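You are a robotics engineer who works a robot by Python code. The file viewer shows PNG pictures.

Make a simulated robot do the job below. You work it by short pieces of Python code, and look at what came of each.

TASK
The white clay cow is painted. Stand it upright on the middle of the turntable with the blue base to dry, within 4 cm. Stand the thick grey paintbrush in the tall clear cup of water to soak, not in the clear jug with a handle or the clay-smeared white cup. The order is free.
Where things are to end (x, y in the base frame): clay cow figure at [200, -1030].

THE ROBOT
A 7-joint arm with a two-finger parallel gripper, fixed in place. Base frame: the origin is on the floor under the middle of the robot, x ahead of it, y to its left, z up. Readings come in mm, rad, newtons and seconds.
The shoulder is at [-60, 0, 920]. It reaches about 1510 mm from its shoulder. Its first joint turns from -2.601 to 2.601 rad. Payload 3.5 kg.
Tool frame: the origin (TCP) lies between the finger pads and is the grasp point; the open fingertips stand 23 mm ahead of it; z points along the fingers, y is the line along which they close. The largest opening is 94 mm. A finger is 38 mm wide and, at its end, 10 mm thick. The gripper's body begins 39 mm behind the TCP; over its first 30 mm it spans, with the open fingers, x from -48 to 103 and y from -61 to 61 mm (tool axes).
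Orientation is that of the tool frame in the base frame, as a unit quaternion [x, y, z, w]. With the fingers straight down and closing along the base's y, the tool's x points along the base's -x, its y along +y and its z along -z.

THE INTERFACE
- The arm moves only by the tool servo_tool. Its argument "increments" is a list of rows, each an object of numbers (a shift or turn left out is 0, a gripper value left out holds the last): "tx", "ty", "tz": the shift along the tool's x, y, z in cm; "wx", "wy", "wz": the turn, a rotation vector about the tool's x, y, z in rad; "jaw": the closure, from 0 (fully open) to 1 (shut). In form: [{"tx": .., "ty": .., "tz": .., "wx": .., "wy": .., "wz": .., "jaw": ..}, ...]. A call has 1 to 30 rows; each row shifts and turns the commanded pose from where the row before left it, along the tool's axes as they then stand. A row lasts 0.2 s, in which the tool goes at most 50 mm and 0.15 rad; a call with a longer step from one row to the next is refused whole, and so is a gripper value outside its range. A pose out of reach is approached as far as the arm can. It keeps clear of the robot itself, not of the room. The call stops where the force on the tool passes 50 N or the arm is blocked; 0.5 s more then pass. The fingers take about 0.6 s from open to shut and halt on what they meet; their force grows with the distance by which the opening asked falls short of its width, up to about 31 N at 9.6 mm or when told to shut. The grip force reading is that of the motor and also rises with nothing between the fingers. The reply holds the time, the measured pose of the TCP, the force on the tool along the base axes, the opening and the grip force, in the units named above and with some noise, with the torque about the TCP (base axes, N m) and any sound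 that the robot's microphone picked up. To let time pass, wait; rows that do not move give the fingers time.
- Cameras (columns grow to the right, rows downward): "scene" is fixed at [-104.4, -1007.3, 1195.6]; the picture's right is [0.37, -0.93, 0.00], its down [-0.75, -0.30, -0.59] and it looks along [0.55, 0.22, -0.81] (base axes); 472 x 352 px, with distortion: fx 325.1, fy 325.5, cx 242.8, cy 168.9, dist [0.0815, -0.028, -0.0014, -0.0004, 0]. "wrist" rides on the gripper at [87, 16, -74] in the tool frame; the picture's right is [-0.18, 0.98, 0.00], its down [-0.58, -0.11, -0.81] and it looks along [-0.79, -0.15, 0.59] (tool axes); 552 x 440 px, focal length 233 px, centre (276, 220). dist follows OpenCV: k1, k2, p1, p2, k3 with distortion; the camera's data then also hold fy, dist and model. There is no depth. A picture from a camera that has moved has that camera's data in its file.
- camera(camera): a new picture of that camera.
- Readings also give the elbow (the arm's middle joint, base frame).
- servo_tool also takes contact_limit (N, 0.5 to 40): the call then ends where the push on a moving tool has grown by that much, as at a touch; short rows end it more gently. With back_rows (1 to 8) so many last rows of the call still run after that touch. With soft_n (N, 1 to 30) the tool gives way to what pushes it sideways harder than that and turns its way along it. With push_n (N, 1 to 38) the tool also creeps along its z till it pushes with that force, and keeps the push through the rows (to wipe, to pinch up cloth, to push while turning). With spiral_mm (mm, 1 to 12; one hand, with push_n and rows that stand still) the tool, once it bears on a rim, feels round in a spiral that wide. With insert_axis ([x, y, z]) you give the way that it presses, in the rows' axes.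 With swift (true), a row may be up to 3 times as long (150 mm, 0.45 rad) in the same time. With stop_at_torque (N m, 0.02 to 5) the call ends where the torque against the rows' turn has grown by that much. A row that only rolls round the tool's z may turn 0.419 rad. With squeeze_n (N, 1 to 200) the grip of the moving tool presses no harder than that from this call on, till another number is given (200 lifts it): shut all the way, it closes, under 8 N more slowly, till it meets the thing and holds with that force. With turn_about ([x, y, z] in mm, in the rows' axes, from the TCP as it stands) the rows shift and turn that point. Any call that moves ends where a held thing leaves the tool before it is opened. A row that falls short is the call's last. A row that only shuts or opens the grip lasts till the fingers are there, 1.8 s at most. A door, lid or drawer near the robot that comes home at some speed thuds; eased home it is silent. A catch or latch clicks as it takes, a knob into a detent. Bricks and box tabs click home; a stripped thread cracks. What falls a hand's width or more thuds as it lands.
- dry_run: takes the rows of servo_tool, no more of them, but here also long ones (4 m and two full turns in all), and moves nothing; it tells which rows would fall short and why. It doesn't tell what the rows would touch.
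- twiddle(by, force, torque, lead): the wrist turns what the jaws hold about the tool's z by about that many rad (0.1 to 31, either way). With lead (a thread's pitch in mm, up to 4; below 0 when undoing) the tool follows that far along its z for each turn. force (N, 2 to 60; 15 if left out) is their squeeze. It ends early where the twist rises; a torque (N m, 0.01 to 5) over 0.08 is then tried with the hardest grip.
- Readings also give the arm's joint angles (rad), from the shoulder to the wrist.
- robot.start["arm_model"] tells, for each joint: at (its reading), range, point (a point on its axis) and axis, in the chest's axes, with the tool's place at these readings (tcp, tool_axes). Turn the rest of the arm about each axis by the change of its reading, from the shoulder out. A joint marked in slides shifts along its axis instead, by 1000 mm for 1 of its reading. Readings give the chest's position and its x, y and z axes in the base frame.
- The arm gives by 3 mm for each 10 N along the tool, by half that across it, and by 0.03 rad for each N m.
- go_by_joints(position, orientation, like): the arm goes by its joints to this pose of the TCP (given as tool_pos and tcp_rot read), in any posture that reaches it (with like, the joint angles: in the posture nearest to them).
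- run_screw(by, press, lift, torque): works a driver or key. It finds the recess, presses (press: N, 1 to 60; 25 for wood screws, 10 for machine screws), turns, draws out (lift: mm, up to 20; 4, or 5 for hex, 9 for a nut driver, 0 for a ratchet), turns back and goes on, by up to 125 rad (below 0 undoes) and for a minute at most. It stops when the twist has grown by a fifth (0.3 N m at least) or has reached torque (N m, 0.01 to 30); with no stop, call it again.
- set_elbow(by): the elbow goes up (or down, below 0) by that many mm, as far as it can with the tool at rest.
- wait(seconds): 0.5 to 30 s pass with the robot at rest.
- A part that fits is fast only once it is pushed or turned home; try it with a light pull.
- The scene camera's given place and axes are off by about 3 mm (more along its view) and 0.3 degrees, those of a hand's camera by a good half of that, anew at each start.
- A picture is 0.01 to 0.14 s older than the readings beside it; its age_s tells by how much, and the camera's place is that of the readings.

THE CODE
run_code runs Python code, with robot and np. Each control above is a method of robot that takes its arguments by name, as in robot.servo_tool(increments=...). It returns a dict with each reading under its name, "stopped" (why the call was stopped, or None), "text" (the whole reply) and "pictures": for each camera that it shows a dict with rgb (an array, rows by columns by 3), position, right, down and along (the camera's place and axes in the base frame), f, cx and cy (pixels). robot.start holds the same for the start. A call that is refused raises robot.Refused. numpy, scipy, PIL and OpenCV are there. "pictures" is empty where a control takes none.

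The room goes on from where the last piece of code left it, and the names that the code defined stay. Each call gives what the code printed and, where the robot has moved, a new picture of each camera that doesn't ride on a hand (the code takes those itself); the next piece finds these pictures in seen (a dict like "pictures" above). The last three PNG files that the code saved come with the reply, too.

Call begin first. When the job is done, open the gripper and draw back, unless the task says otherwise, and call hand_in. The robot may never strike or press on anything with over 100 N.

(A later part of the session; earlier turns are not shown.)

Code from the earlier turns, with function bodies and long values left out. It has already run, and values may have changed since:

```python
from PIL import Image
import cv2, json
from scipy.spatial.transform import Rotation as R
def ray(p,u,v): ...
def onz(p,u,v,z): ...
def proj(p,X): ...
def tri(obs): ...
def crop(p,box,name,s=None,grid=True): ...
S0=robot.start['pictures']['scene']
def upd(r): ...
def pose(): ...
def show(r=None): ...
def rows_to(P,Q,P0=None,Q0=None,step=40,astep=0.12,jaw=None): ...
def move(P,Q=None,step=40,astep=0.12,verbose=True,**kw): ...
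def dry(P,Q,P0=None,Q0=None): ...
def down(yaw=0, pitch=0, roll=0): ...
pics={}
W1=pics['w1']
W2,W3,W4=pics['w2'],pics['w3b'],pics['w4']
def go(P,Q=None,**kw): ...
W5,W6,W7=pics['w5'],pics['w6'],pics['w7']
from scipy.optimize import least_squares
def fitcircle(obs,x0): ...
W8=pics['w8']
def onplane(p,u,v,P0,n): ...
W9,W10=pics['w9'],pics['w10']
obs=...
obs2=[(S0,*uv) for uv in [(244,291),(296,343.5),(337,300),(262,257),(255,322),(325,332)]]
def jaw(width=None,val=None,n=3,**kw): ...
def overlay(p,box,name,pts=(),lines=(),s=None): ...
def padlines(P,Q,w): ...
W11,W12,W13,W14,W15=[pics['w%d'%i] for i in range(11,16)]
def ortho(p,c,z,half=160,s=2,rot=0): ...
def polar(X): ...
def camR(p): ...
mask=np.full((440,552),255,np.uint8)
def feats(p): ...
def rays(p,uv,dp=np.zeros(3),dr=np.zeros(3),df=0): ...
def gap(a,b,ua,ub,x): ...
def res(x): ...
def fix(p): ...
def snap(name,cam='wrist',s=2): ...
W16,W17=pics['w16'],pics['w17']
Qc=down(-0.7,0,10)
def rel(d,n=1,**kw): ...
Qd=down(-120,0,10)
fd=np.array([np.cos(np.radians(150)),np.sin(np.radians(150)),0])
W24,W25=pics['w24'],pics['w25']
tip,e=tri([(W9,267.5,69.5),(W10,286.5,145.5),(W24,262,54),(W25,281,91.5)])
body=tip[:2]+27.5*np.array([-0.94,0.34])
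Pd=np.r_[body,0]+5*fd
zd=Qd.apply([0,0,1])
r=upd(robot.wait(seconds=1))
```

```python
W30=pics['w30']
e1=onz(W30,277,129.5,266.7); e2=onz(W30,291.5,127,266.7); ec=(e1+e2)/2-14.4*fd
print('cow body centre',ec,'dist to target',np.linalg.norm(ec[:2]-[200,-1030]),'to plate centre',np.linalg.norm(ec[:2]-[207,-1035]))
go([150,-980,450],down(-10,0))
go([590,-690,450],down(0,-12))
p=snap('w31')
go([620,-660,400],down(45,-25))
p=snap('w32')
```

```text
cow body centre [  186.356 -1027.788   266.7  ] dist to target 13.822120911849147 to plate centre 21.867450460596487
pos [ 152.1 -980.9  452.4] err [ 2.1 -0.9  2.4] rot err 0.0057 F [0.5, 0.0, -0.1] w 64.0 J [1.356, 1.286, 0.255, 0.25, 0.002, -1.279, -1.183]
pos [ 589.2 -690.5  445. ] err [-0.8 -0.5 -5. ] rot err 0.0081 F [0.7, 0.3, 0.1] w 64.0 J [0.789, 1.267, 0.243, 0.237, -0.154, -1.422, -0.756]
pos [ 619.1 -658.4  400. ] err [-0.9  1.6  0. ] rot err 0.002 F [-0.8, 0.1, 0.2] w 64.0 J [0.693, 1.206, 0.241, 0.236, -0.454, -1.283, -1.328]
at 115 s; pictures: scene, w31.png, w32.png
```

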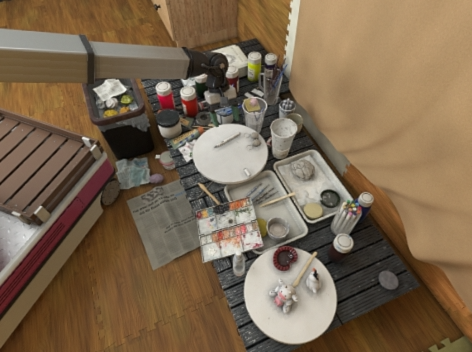

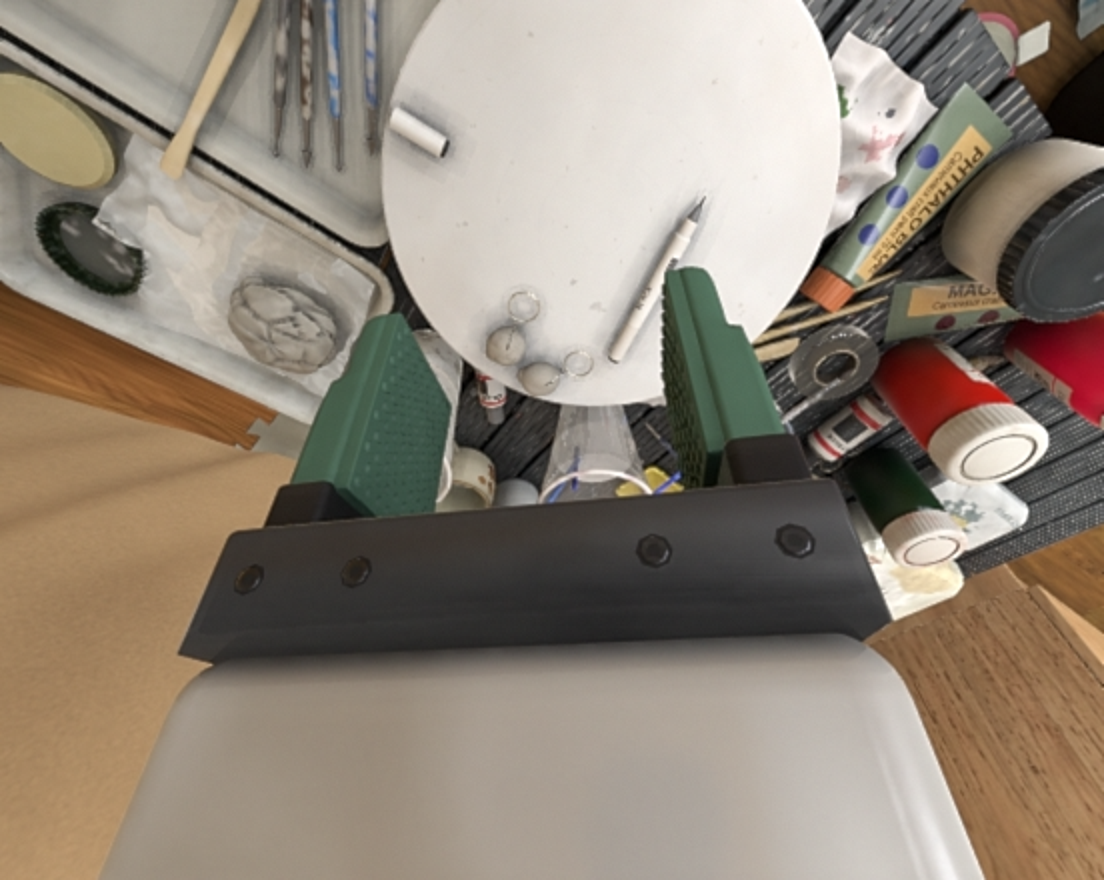

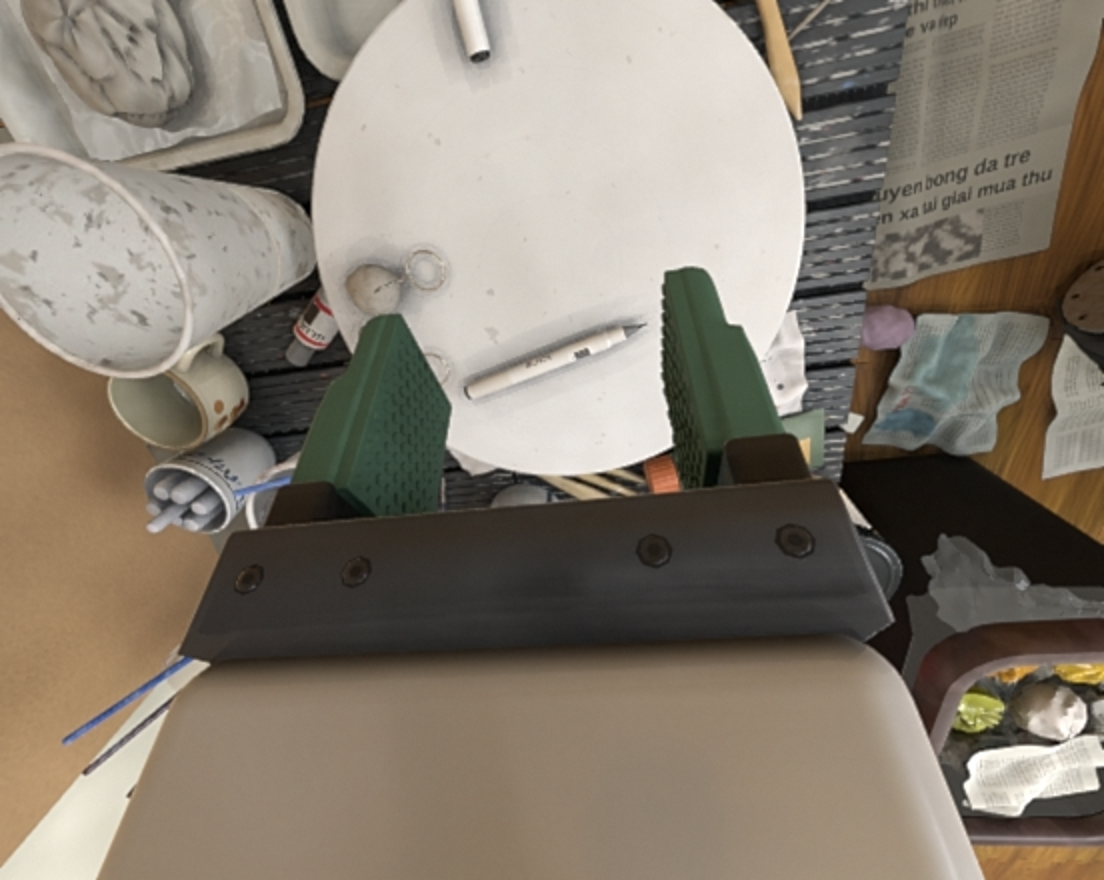

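```python
W31,W32=pics['w31'],pics['w32']
from scipy.ndimage import map_coordinates
def edgepts(p,c,z,r0,angs,span=9):
    out=[]; g=cv2.cvtColor(p['rgb'],cv2.COLOR_RGB2GRAY).astype(float)
    for a in np.radians(angs):
        rr=np.arange(r0-span,r0+span,0.25)
        X=np.c_[c[0]+rr*np.cos(a),c[1]+rr*np.sin(a),np.full_like(rr,z)]
        if ((X-p['position'])@p['along']).min()<30: continue
        uv=proj(p,X)
        if uv.min()<2 or uv[:,0].max()>549 or uv[:,1].max()>437: continue
        if (mask[uv[:,1].astype(int),uv[:,0].astype(int)]==0).any(): continue
        v=map_coordinates(g,[uv[:,1],uv[:,0]],order=1); d=v[:-6]-v[6:]; i=np.argmax(d)
        if d[i]>30 and v[:4].mean()>150: out.append((p,*uv[i+3]))
    return out
ob=[]
for p in (W31,W32,W16,W17,W15,W14,W7,W5,pics['w18']):
    ob+=edgepts(p,(627,-670),210,144,np.arange(0,360,6))
def fitc(obs,x0):
    f=lambda x:[np.linalg.norm(onz(p,u,v,x[2])[:2]-x[:2])-x[3] for p,u,v in obs]
    s=least_squares(f,x0,loss='soft_l1',f_scale=0.7); return s.x,np.median(np.abs(s.fun)),len(obs)
print(fitc(ob,[627,-670,210,144]))
CT=fitc(ob,[627,-670,210,144])[0][:2]
before=dict(ballA=onz(W1,286.5,66,222),ballB=onz(W1,312,63,222),penend=tri([(W6,285,84.5),(W1,292,95)])[0],pentip=tri([(W5,341.3,109.3),(W7,336.3,57),(W8,312.7,206)])[0],cap=onz(W6,498.5,61,215))
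now=dict(ballA=onz(W31,270,189,222),ballB=tri([(W31,253,172),(W32,187,145)])[0],penend=tri([(W31,307,181),(W32,233,196)])[0],pentip=tri([(W31,352,98.5),(W32,323.5,162)])[0],cap=tri([(W31,222,74),(W32,240,28.5)])[0])
def rotz(X,a): X=np.array(X,float).copy(); X[:2]=CT+R.from_euler('z',a,degrees=True).apply(np.r_[X[:2]-CT,0])[:2]; return X
for k in before: print(k,before[k],polar(before[k]),now[k],polar(now[k]),'after -128:',(rotz(now[k],-128)-before[k])[:2])
print('jar lid',tri([(W2,448,20),(W1,487,128),(pics['w18'],485,72)]))
```

```text
(array([ 628.067, -669.269,  209.801,  146.192]), np.float64(0.9543486208987986), 203)
ballA [ 511.676 -713.516  222.   ] [ 124.5 -159.2] [ 728.222 -732.081  222.   ] [118.2 -32.1] after -128: [5.234 3.995]
ballB [ 514.923 -675.639  222.   ] [ 113.3 -176.8] [ 709.98  -759.638  191.992] [122.  -47.8] after -128: [-8.498 -2.542]
penend [ 565.183 -711.609  202.526] [  75.8 -146. ] [ 719.173 -672.061  227.093] [91.1 -1.8] after -128: [  4.594 -27.734]
pentip [ 679.709 -667.839  215.62 ] [51.7  1.6] [ 614.834 -605.415  220.166] [ 65.2 101.7] after -128: [  6.824 -30.315]
cap [ 598.855 -563.617  215.   ] [109.6 105.5] [ 562.626 -757.957  212.139] [ 110.2 -126.4] after -128: [-0.385  0.517]
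jar lid (array([ 683.634, -365.554,  223.021]), [0.8972222535721435, 1.9856689725505303, 1.3512884709505817])
at 115 s; pictures: none, as the robot has not moved
```

```python
def arcpose(a,z,r=65):
    return np.r_[CT+r*np.array([np.cos(np.radians(a)),np.sin(np.radians(a))]),z], down(a-180,0)
A0=210
P0,Q0=arcpose(A0,330)
go(P0,Q0)
jaw(val=1.0,n=6,squeeze_n=10)
go(arcpose(A0,246)[0],Q0,step=20)
p=snap('w33')
r=rel([0,0,-20],n=20,contact_limit=1.5)
r=upd(robot.wait(seconds=1)); print(r['text'].split('moment')[0])
p=snap('w34')
```

```text
pos [ 571.5 -700.   330.2] err [-0.276  1.769  0.2  ] rot err 0.0041 F [0.2, -0.3, -0.1] w 64.0 J [0.838, 1.155, 0.248, 0.243, 0.0, -1.152, -1.358]
jaw 0.0 23.5 [-0.1, 0.2, -0.6] None
pos [ 571.3 -703.3  246.7] err [-0.476 -1.531  0.7  ] rot err 0.0062 F [-0.3, 0.1, 0.2] w 0.0 J [0.838, 1.084, 0.267, 0.262, -0.007, -1.079, -1.356]
rel stopped in row 18: the force on the tool changed by as much as was asked; the commanded pose now lies on the row's line, as far along as the tool got [571.8, -702.5, 230.4] F [0.0, -1.4, 1.5] w 0.0 24.7
clock: 130.1
tool_pos: [571.8, -702.4, 230.4]
tcp_rot: [-0.258, 0.966, -0.003, 0.0]
contact_force: [0.5, 0.4, 2.2]
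mean force: [0.19, 0.02, 1.28]
at 130 s; pictures: scene, w33.png, w34.png
```

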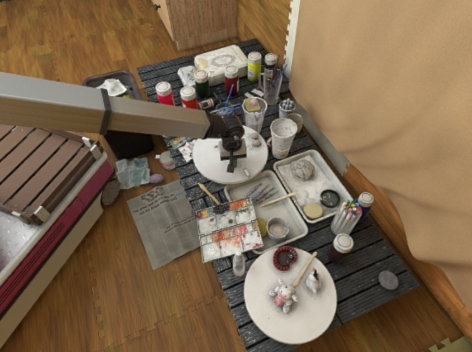

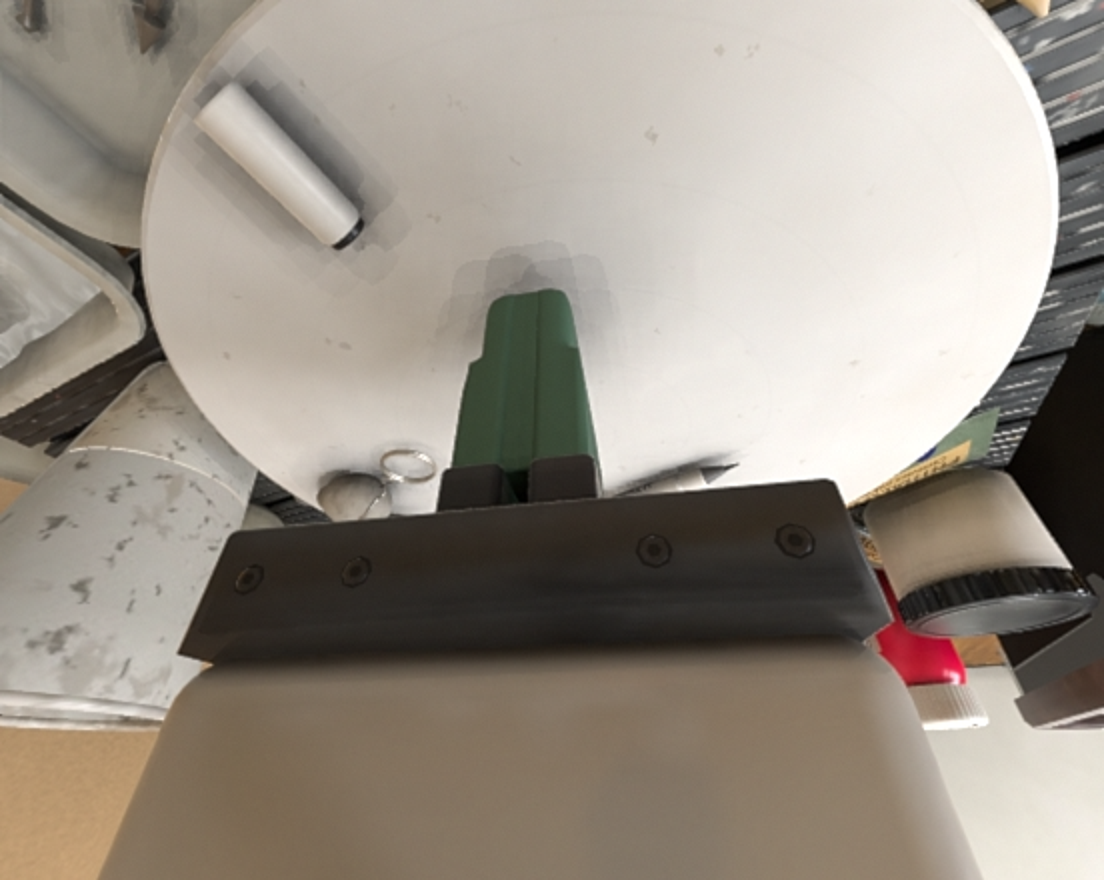

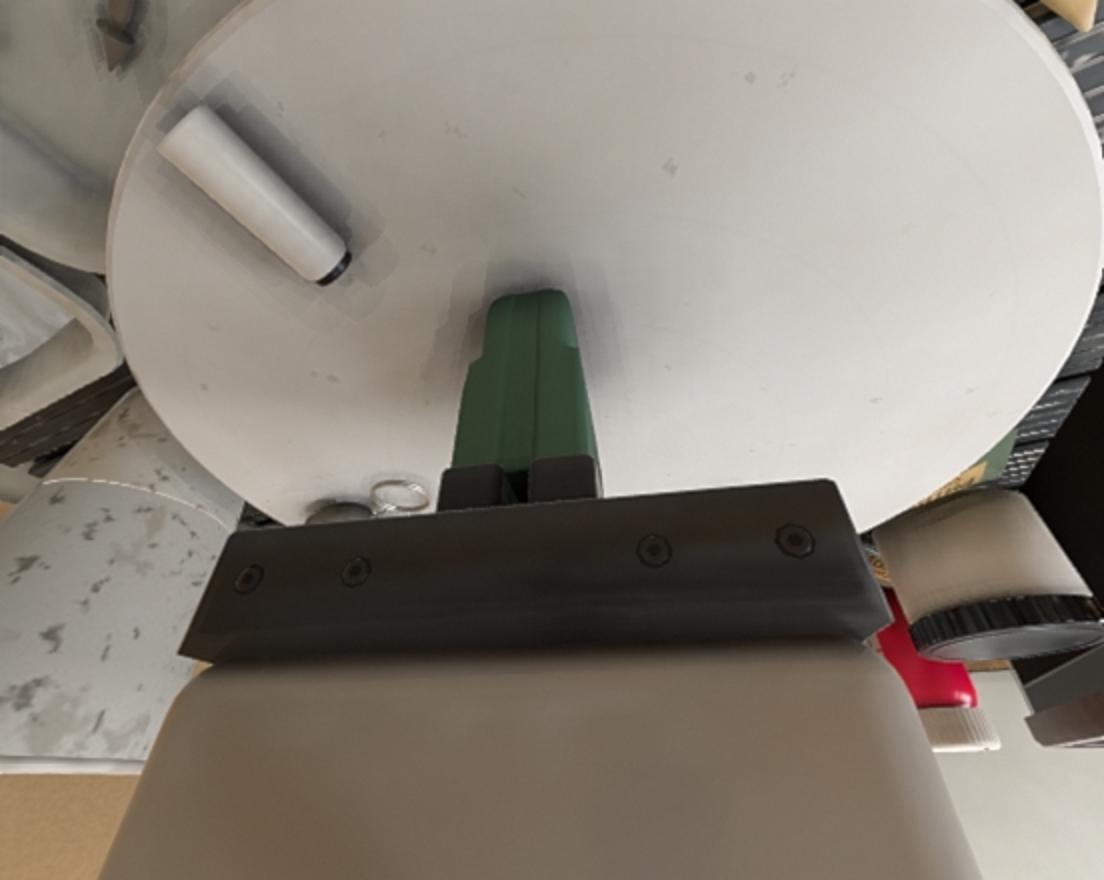

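```python
def arc(deg,n,push=2.5):
    P,Q=pose()
    c=Q.inv().apply(np.r_[CT-P[:2],0]); ax=Q.inv().apply([0,0,1.])
    w=ax*np.radians(deg)/n
    t=(c-R.from_rotvec(w).apply(c))/10
    row=dict(tx=t[0],ty=t[1],tz=t[2],wx=w[0],wy=w[1],wz=w[2]); row={k:float(v) for k,v in row.items()}
    r=upd(robot.servo_tool(increments=[row]*n,push_n=push)); print(r['stopped'],r['tool_pos'],polar(r['tool_pos']),r['contact_force'],r['moment']); return r
arc(-40,25)
p=snap('w35')
```

```text
None [563.3, -659.2, 230.5] [ 65.5 171.2] [-0.5, 0.4, 4.1] [-0.02, -0.05, -0.01]
at 135 s; pictures: scene, w35.png
```

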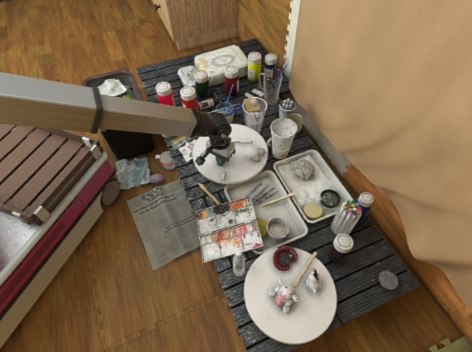

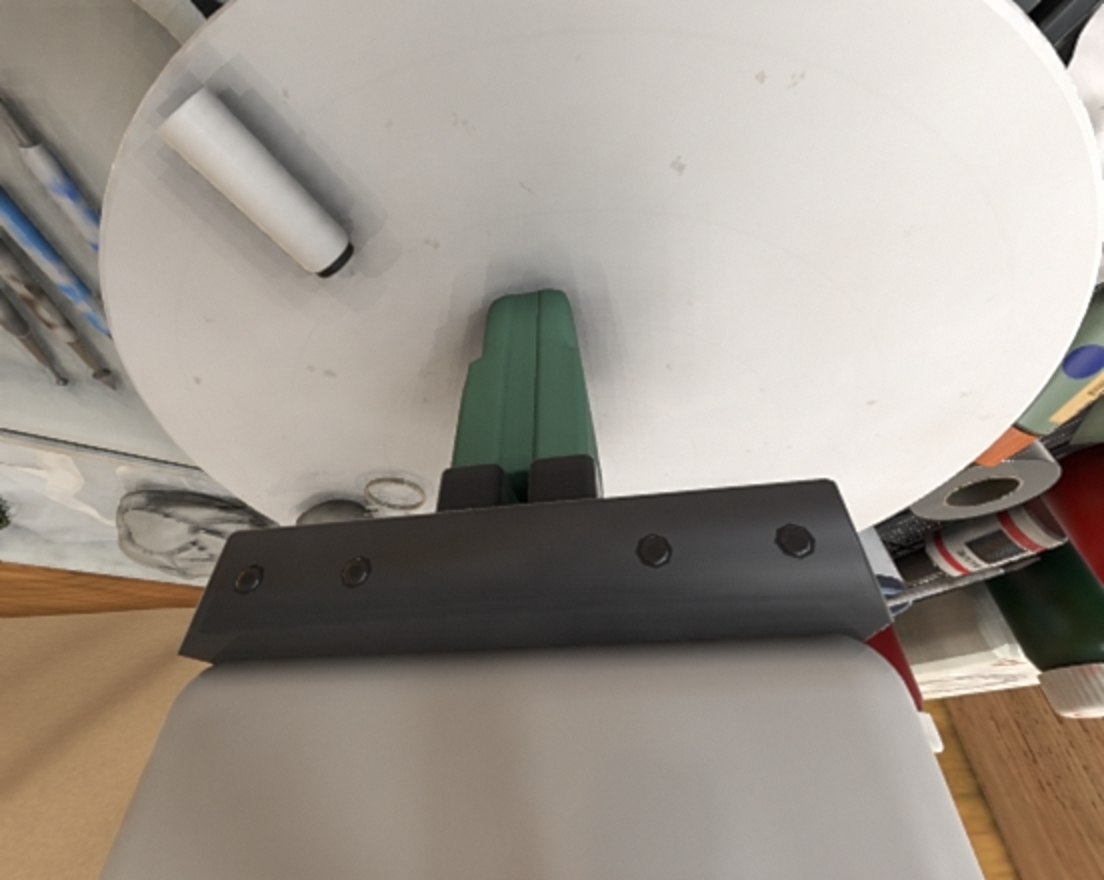

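```python
arc(-42,27)
p=snap('w36')
crop(snap('sc','scene',1),(170,100,300,200),'c1.png')
```

```text
None [588.7, -617.5, 229.9] [ 65.  127.3] [-0.6, -0.5, 4.3] [-0.03, 0.01, -0.01]
at 141 s; pictures: scene, w36.png, sc.png, c1.png
```

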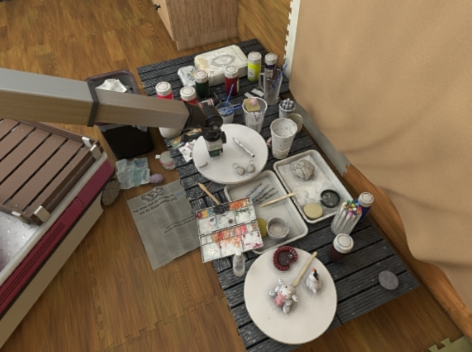

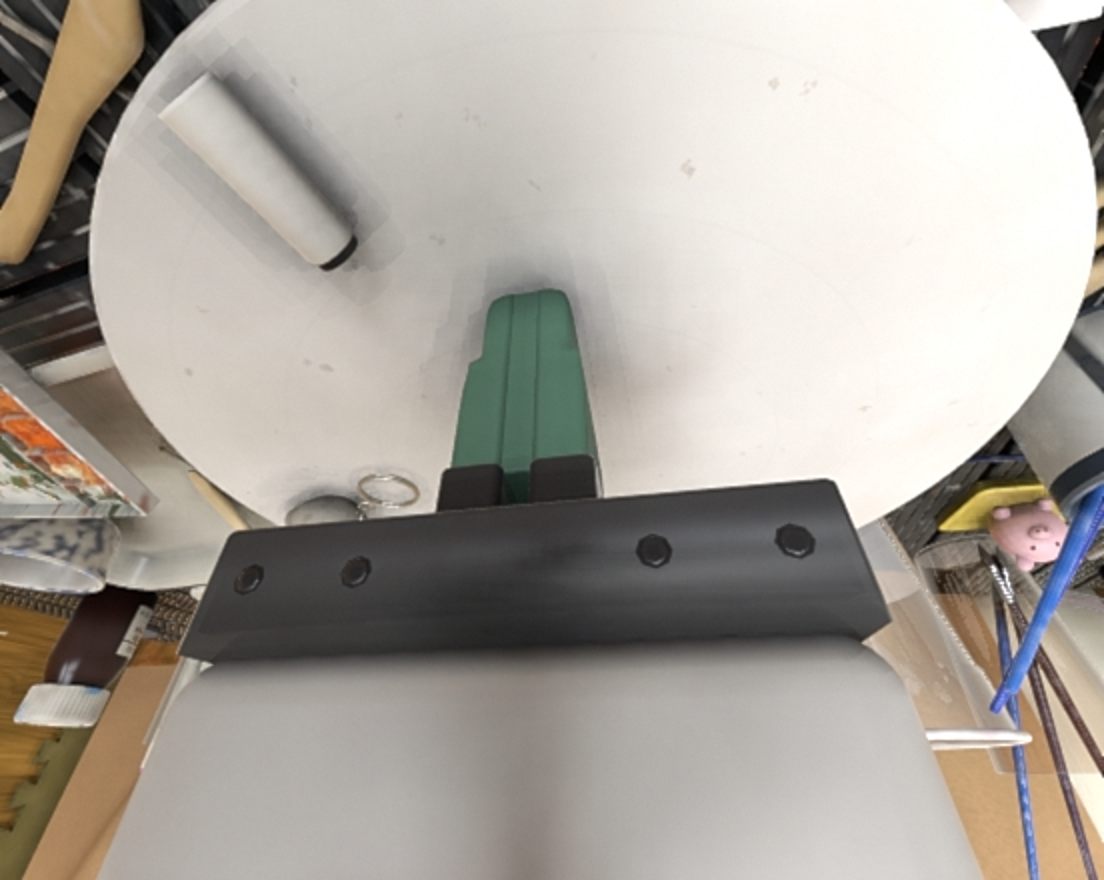

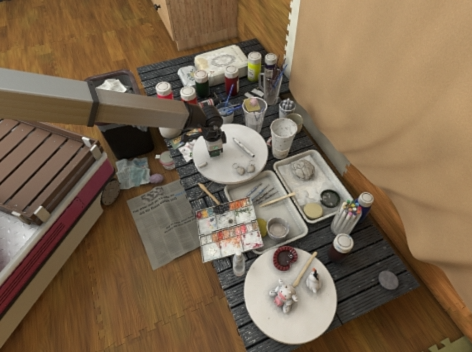

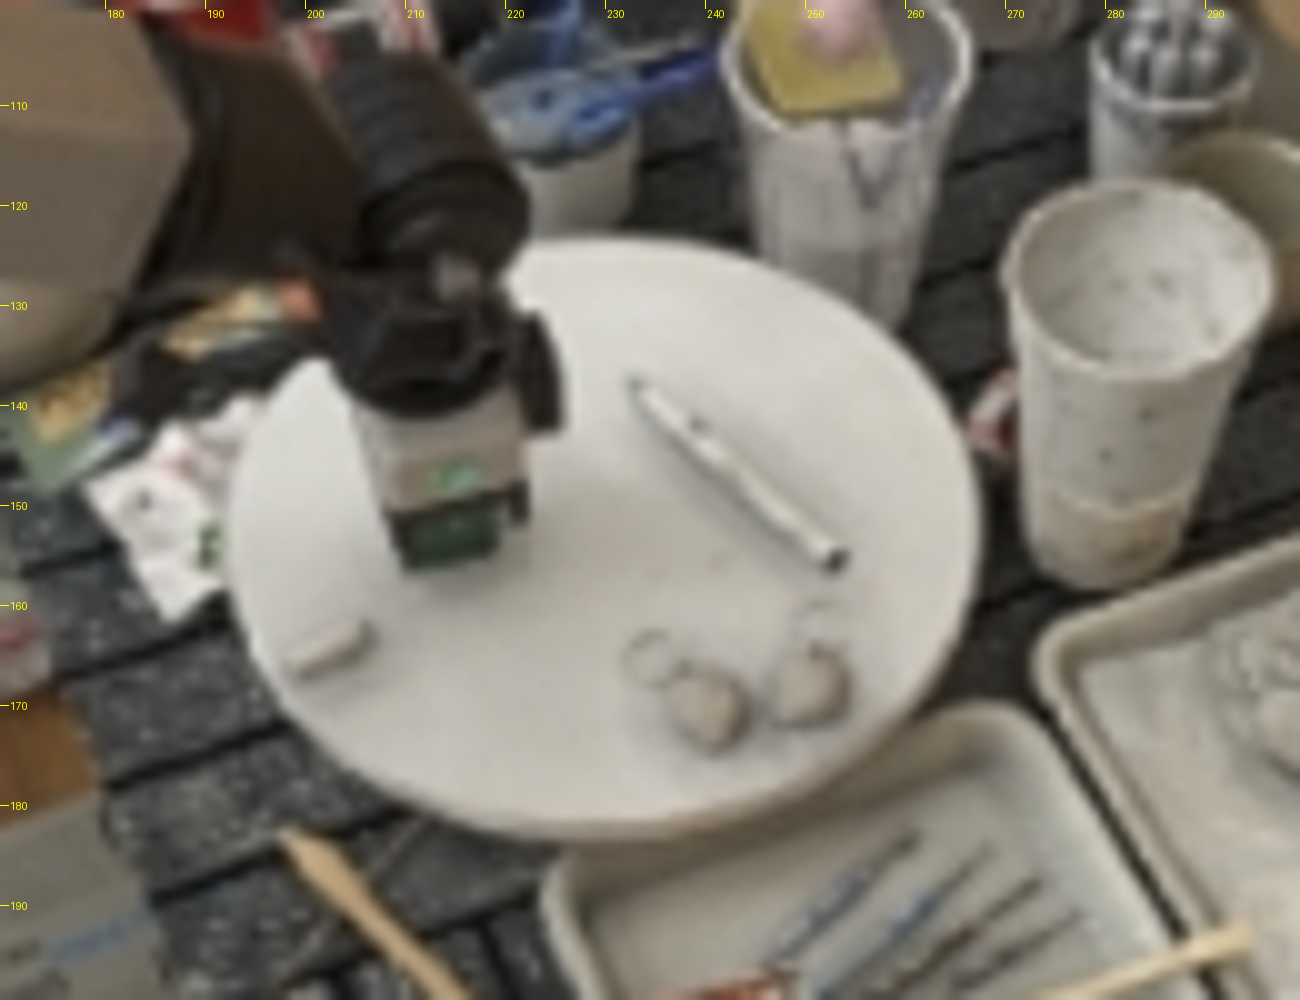

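```python
W36=pics['w36']
capn=onz(W36,170,127,214); print(capn,polar(capn))
rem=polar(capn)[1]-105.5; print(rem)
rem=float(np.clip(rem-1.5,30,46))
arc(-rem,28)
upd(robot.wait(seconds=1))
rel([0,0,4],n=4); rel([0,0,100],n=5)
go([590,-690,450],down(0,-12))
p=snap('w37')
sc=snap('sc','scene',1)
box=(170,100,300,200)
M=Image.new('RGB',(1300,1140))
for i,x in enumerate((S0,sc)): M.paste(Image.fromarray(x['rgb']).crop(box).resize((650,500),Image.BICUBIC),(i*650,0))
M.paste(Image.fromarray(np.hstack([ortho(W1,CT,212),ortho(p,CT,212)])),(0,500))
M.save('c1.png')
```

```text
[ 534.655 -611.009  214.   ] [110.1 148. ]
42.5
None [631.8, -602.3, 231.7] [67.1 86.8] [-0.9, -0.4, 0.6] [-0.04, 0.0, 0.02]
rel None [632.4, -603.0, 234.6] F [0.0, 0.7, -0.3] w 0.0 24.4
rel None [633.6, -603.8, 333.9] F [-0.5, 0.1, -0.5] w 0.0 24.6
pos [ 588.4 -687.8  449.8] err [-1.6  2.2 -0.2] rot err 0.0088 F [-0.1, 0.4, -0.2] w 0.0 J [0.787, 1.271, 0.241, 0.236, -0.15, -1.426, -0.749]
at 155 s; pictures: scene, w37.png, sc.png, c1.png
```

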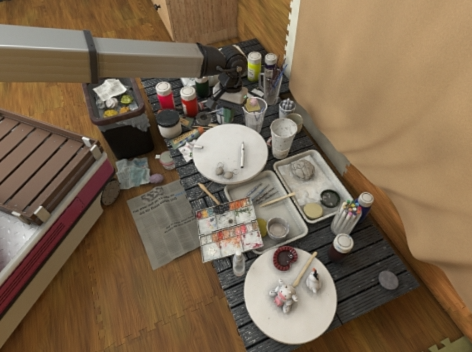

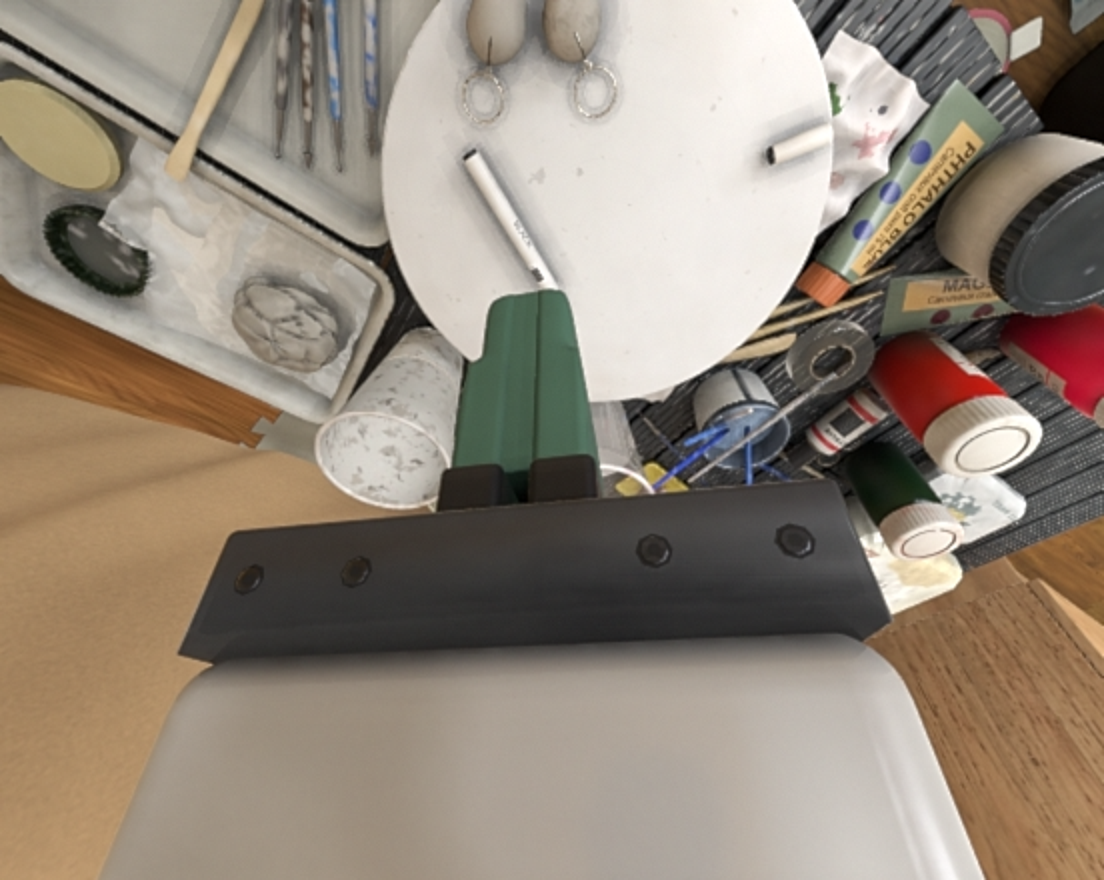

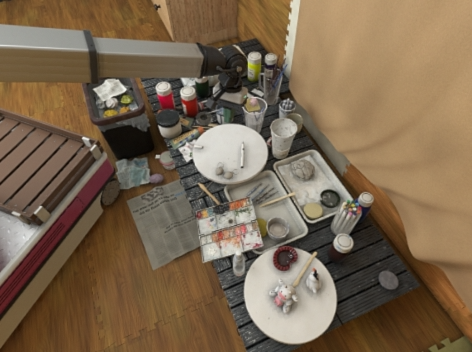

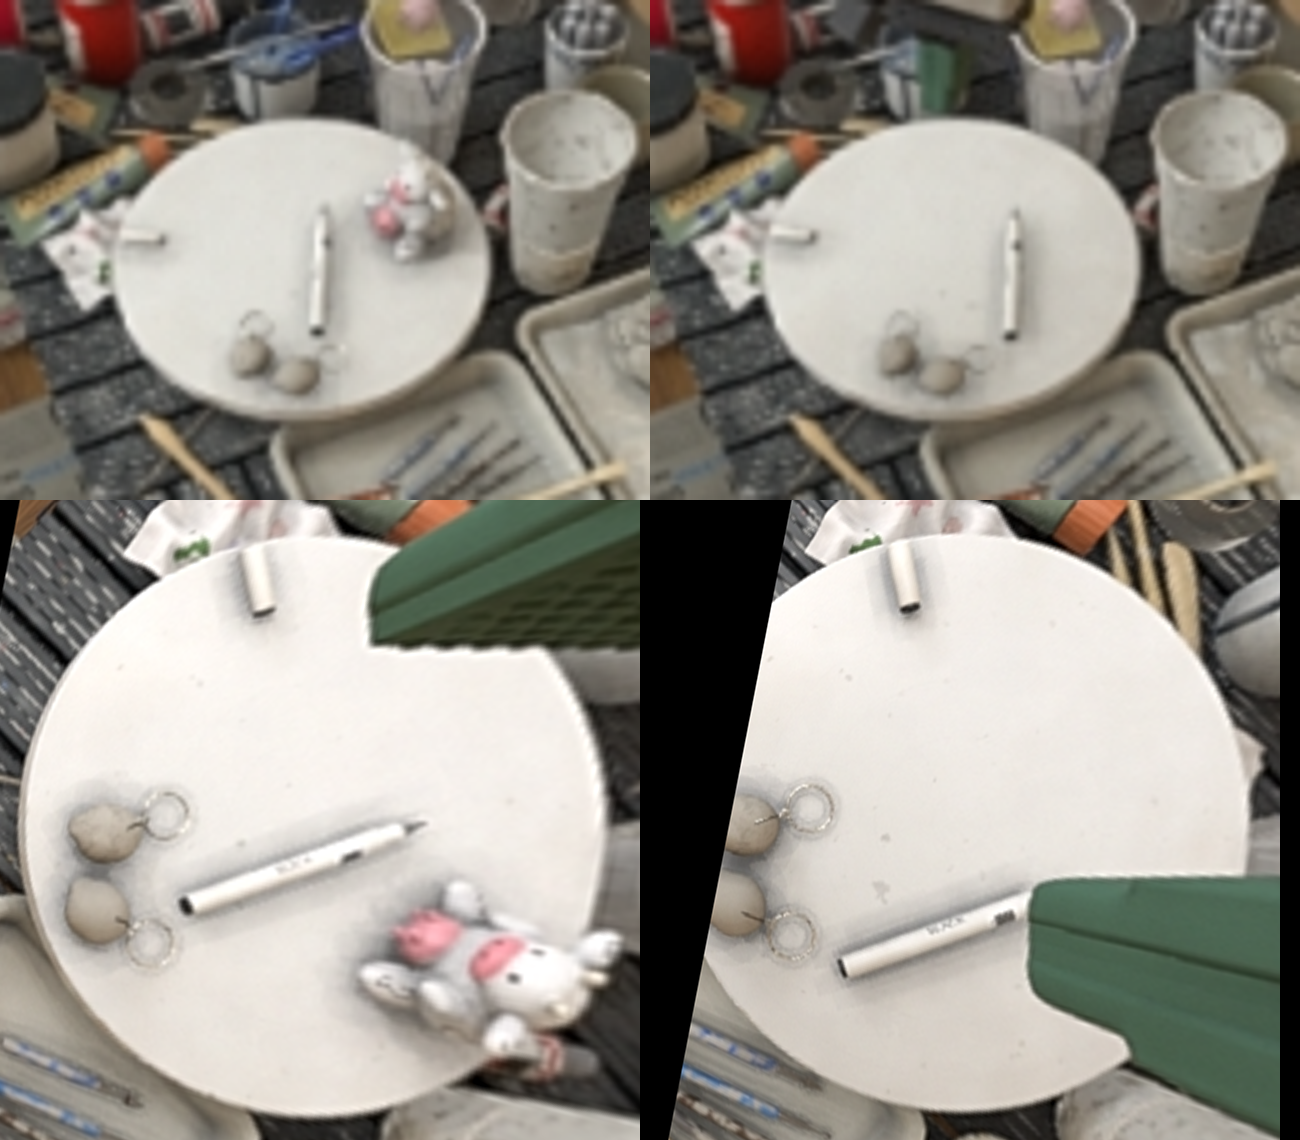

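```python
print('jug blue top',tri([(S0,286.5,64.5),(W32,32,371)]))
jaw(94)
go([720,-600,440],down(0,-10))
p=snap('w38')
go([830,-610,440],down(-35,-15))
p=snap('w39')
go([800,-560,420],down(-35,0))
p=snap('w40')
```

```text
jug blue top (array([1007.534, -761.421,  370.763]), [1.3865474047748902, 1.386547404775105])
jaw 94.1 0.1 [1.1, -0.4, 0.3] None
pos [ 718.2 -604.   438.8] err [-1.8 -4.  -1.2] rot err 0.0055 F [-0.2, -0.2, 0.2] w 94.1 J [0.642, 1.272, 0.26, 0.257, -0.108, -1.415, -0.614]
pos [ 832.  -610.5  440.3] err [ 2.  -0.5  0.3] rot err 0.0012 F [0.5, -0.8, -0.2] w 94.1 J [0.6, 1.3, 0.316, 0.312, 0.002, -1.564, 0.009]
pos [ 800.2 -559.2  420.7] err [0.2 0.8 0.7] rot err 0.0047 F [0.1, 0.5, 0.5] w 94.1 J [0.578, 1.264, 0.271, 0.267, 0.003, -1.267, 0.028]
at 162 s; pictures: scene, w38.png, w39.png, w40.png
```

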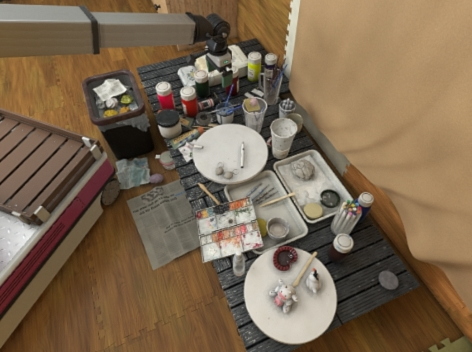

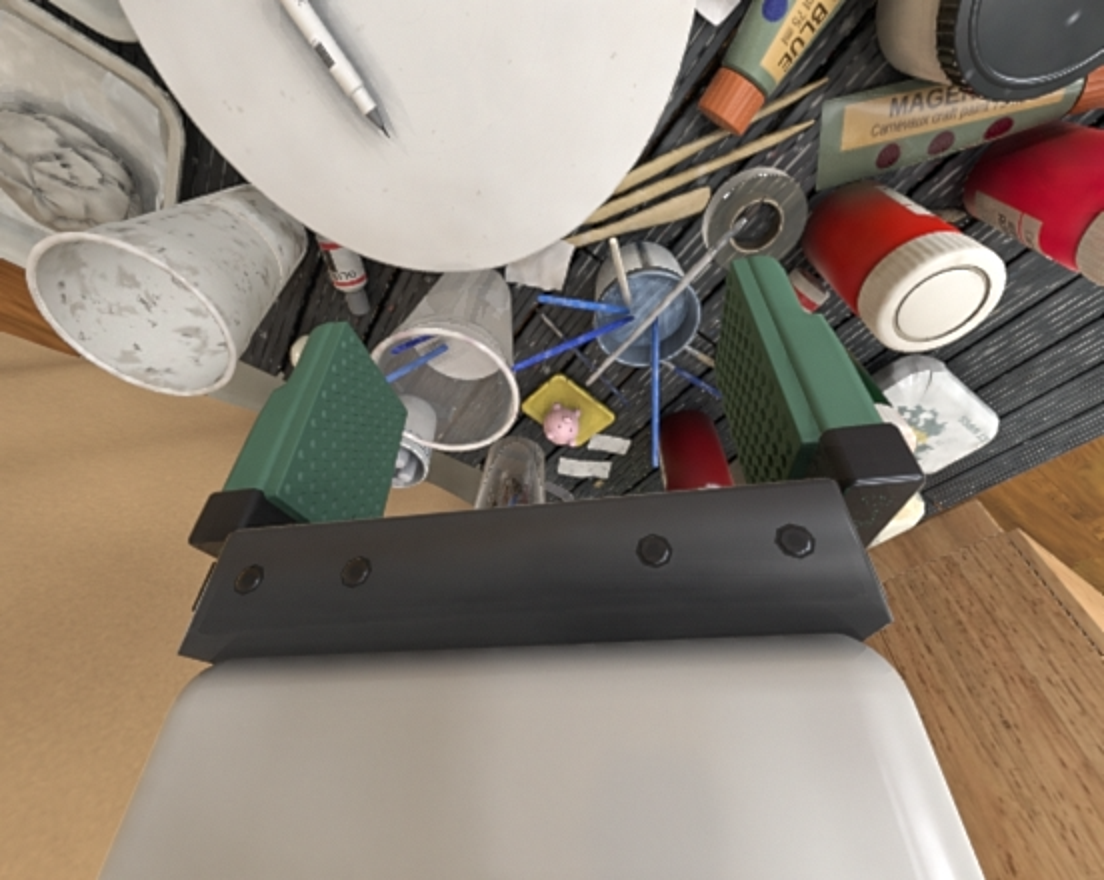

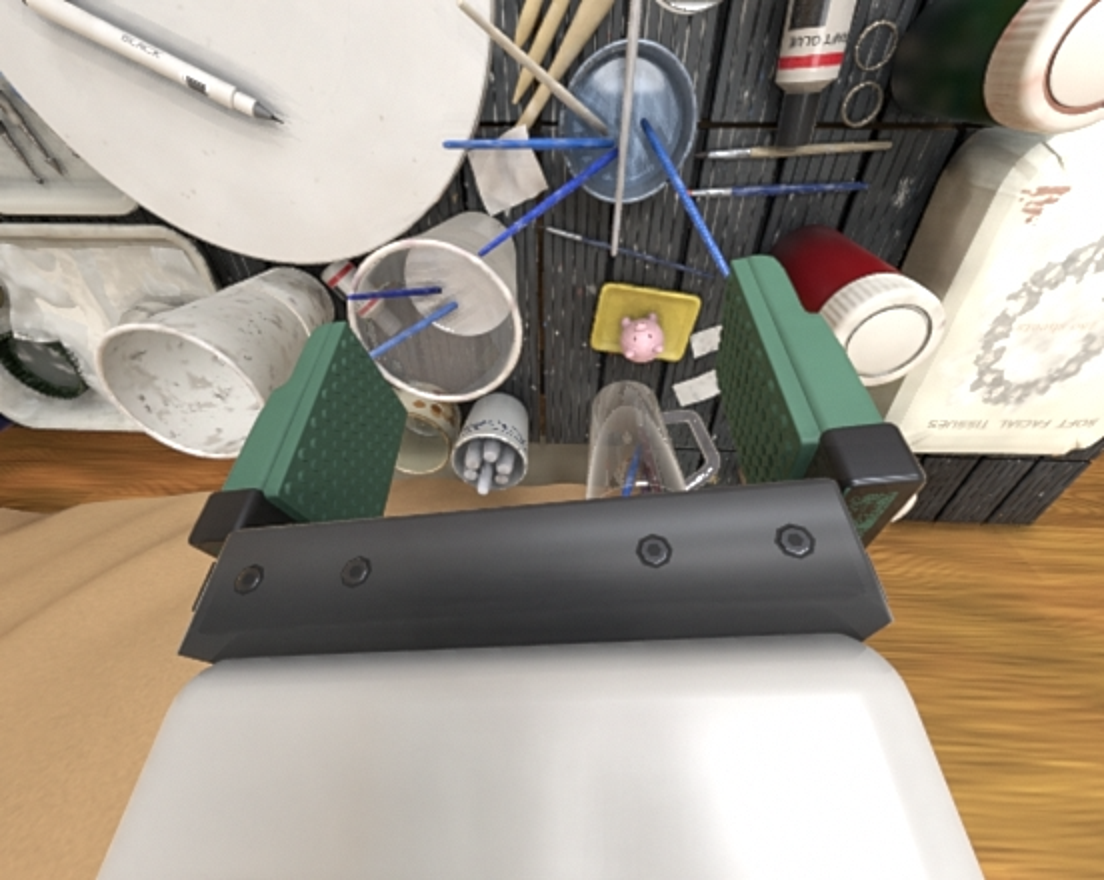

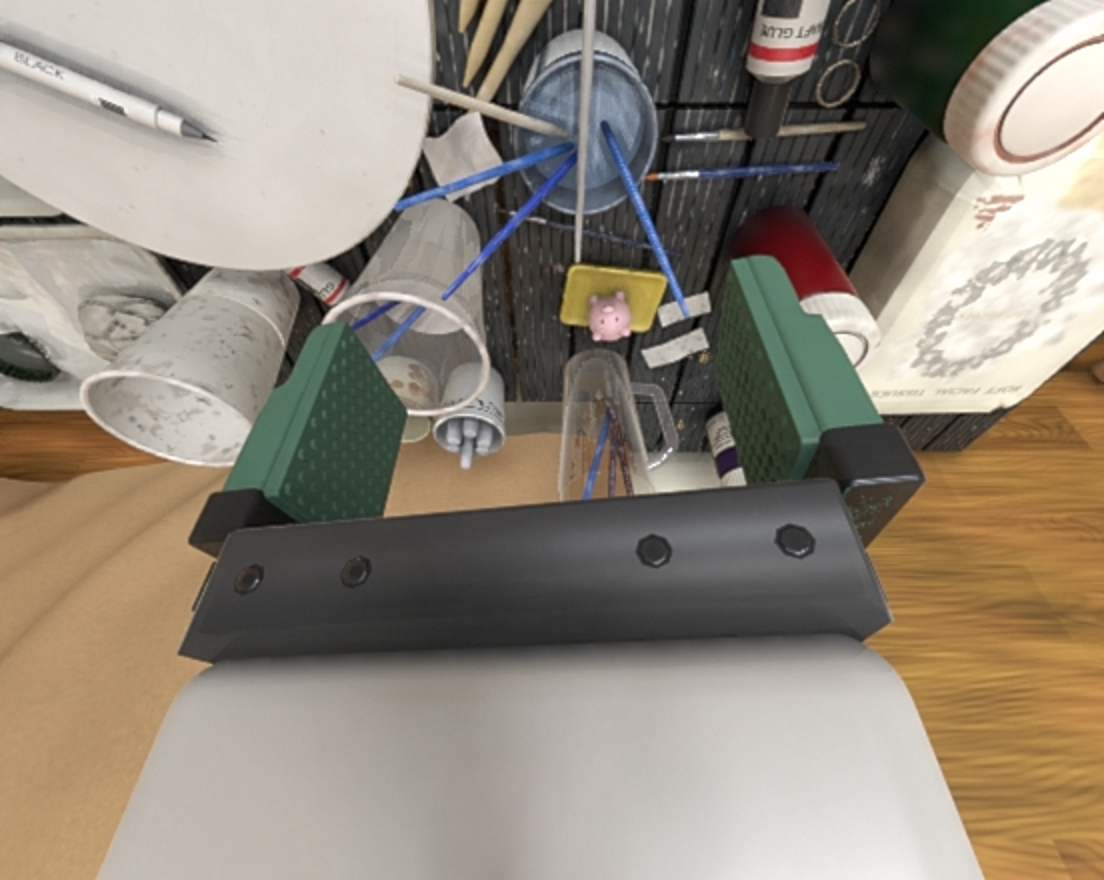

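```python
go([800,-610,400],down(55,-10))
p=snap('w41')
go([850,-590,440],down(135,-15))
p=snap('w42')
go([830,-600,470],down(-25,12))
p=snap('w43')
```

```text
pos [ 798.  -609.4  398.3] err [-2.   0.6 -1.7] rot err 0.0056 F [-0.4, 0.1, 0.2] w 94.1 J [0.59, 1.25, 0.286, 0.283, -0.18, -1.255, -1.489]
pos [ 850.  -589.1  437.9] err [ 0.   0.9 -2.1] rot err 0.0065 F [-1.2, -0.2, 0.1] w 94.1 J [0.564, 1.278, 0.276, 0.272, -0.075, -1.019, -2.889]
pos [ 831.1 -600.7  470.7] err [ 1.1 -0.7  0.7] rot err 0.0069 F [0.2, 0.1, 0.5] w 94.1 J [0.599, 1.307, 0.269, 0.267, 0.038, -1.101, -0.18]
at 175 s; pictures: scene, w41.png, w42.png, w43.png
```

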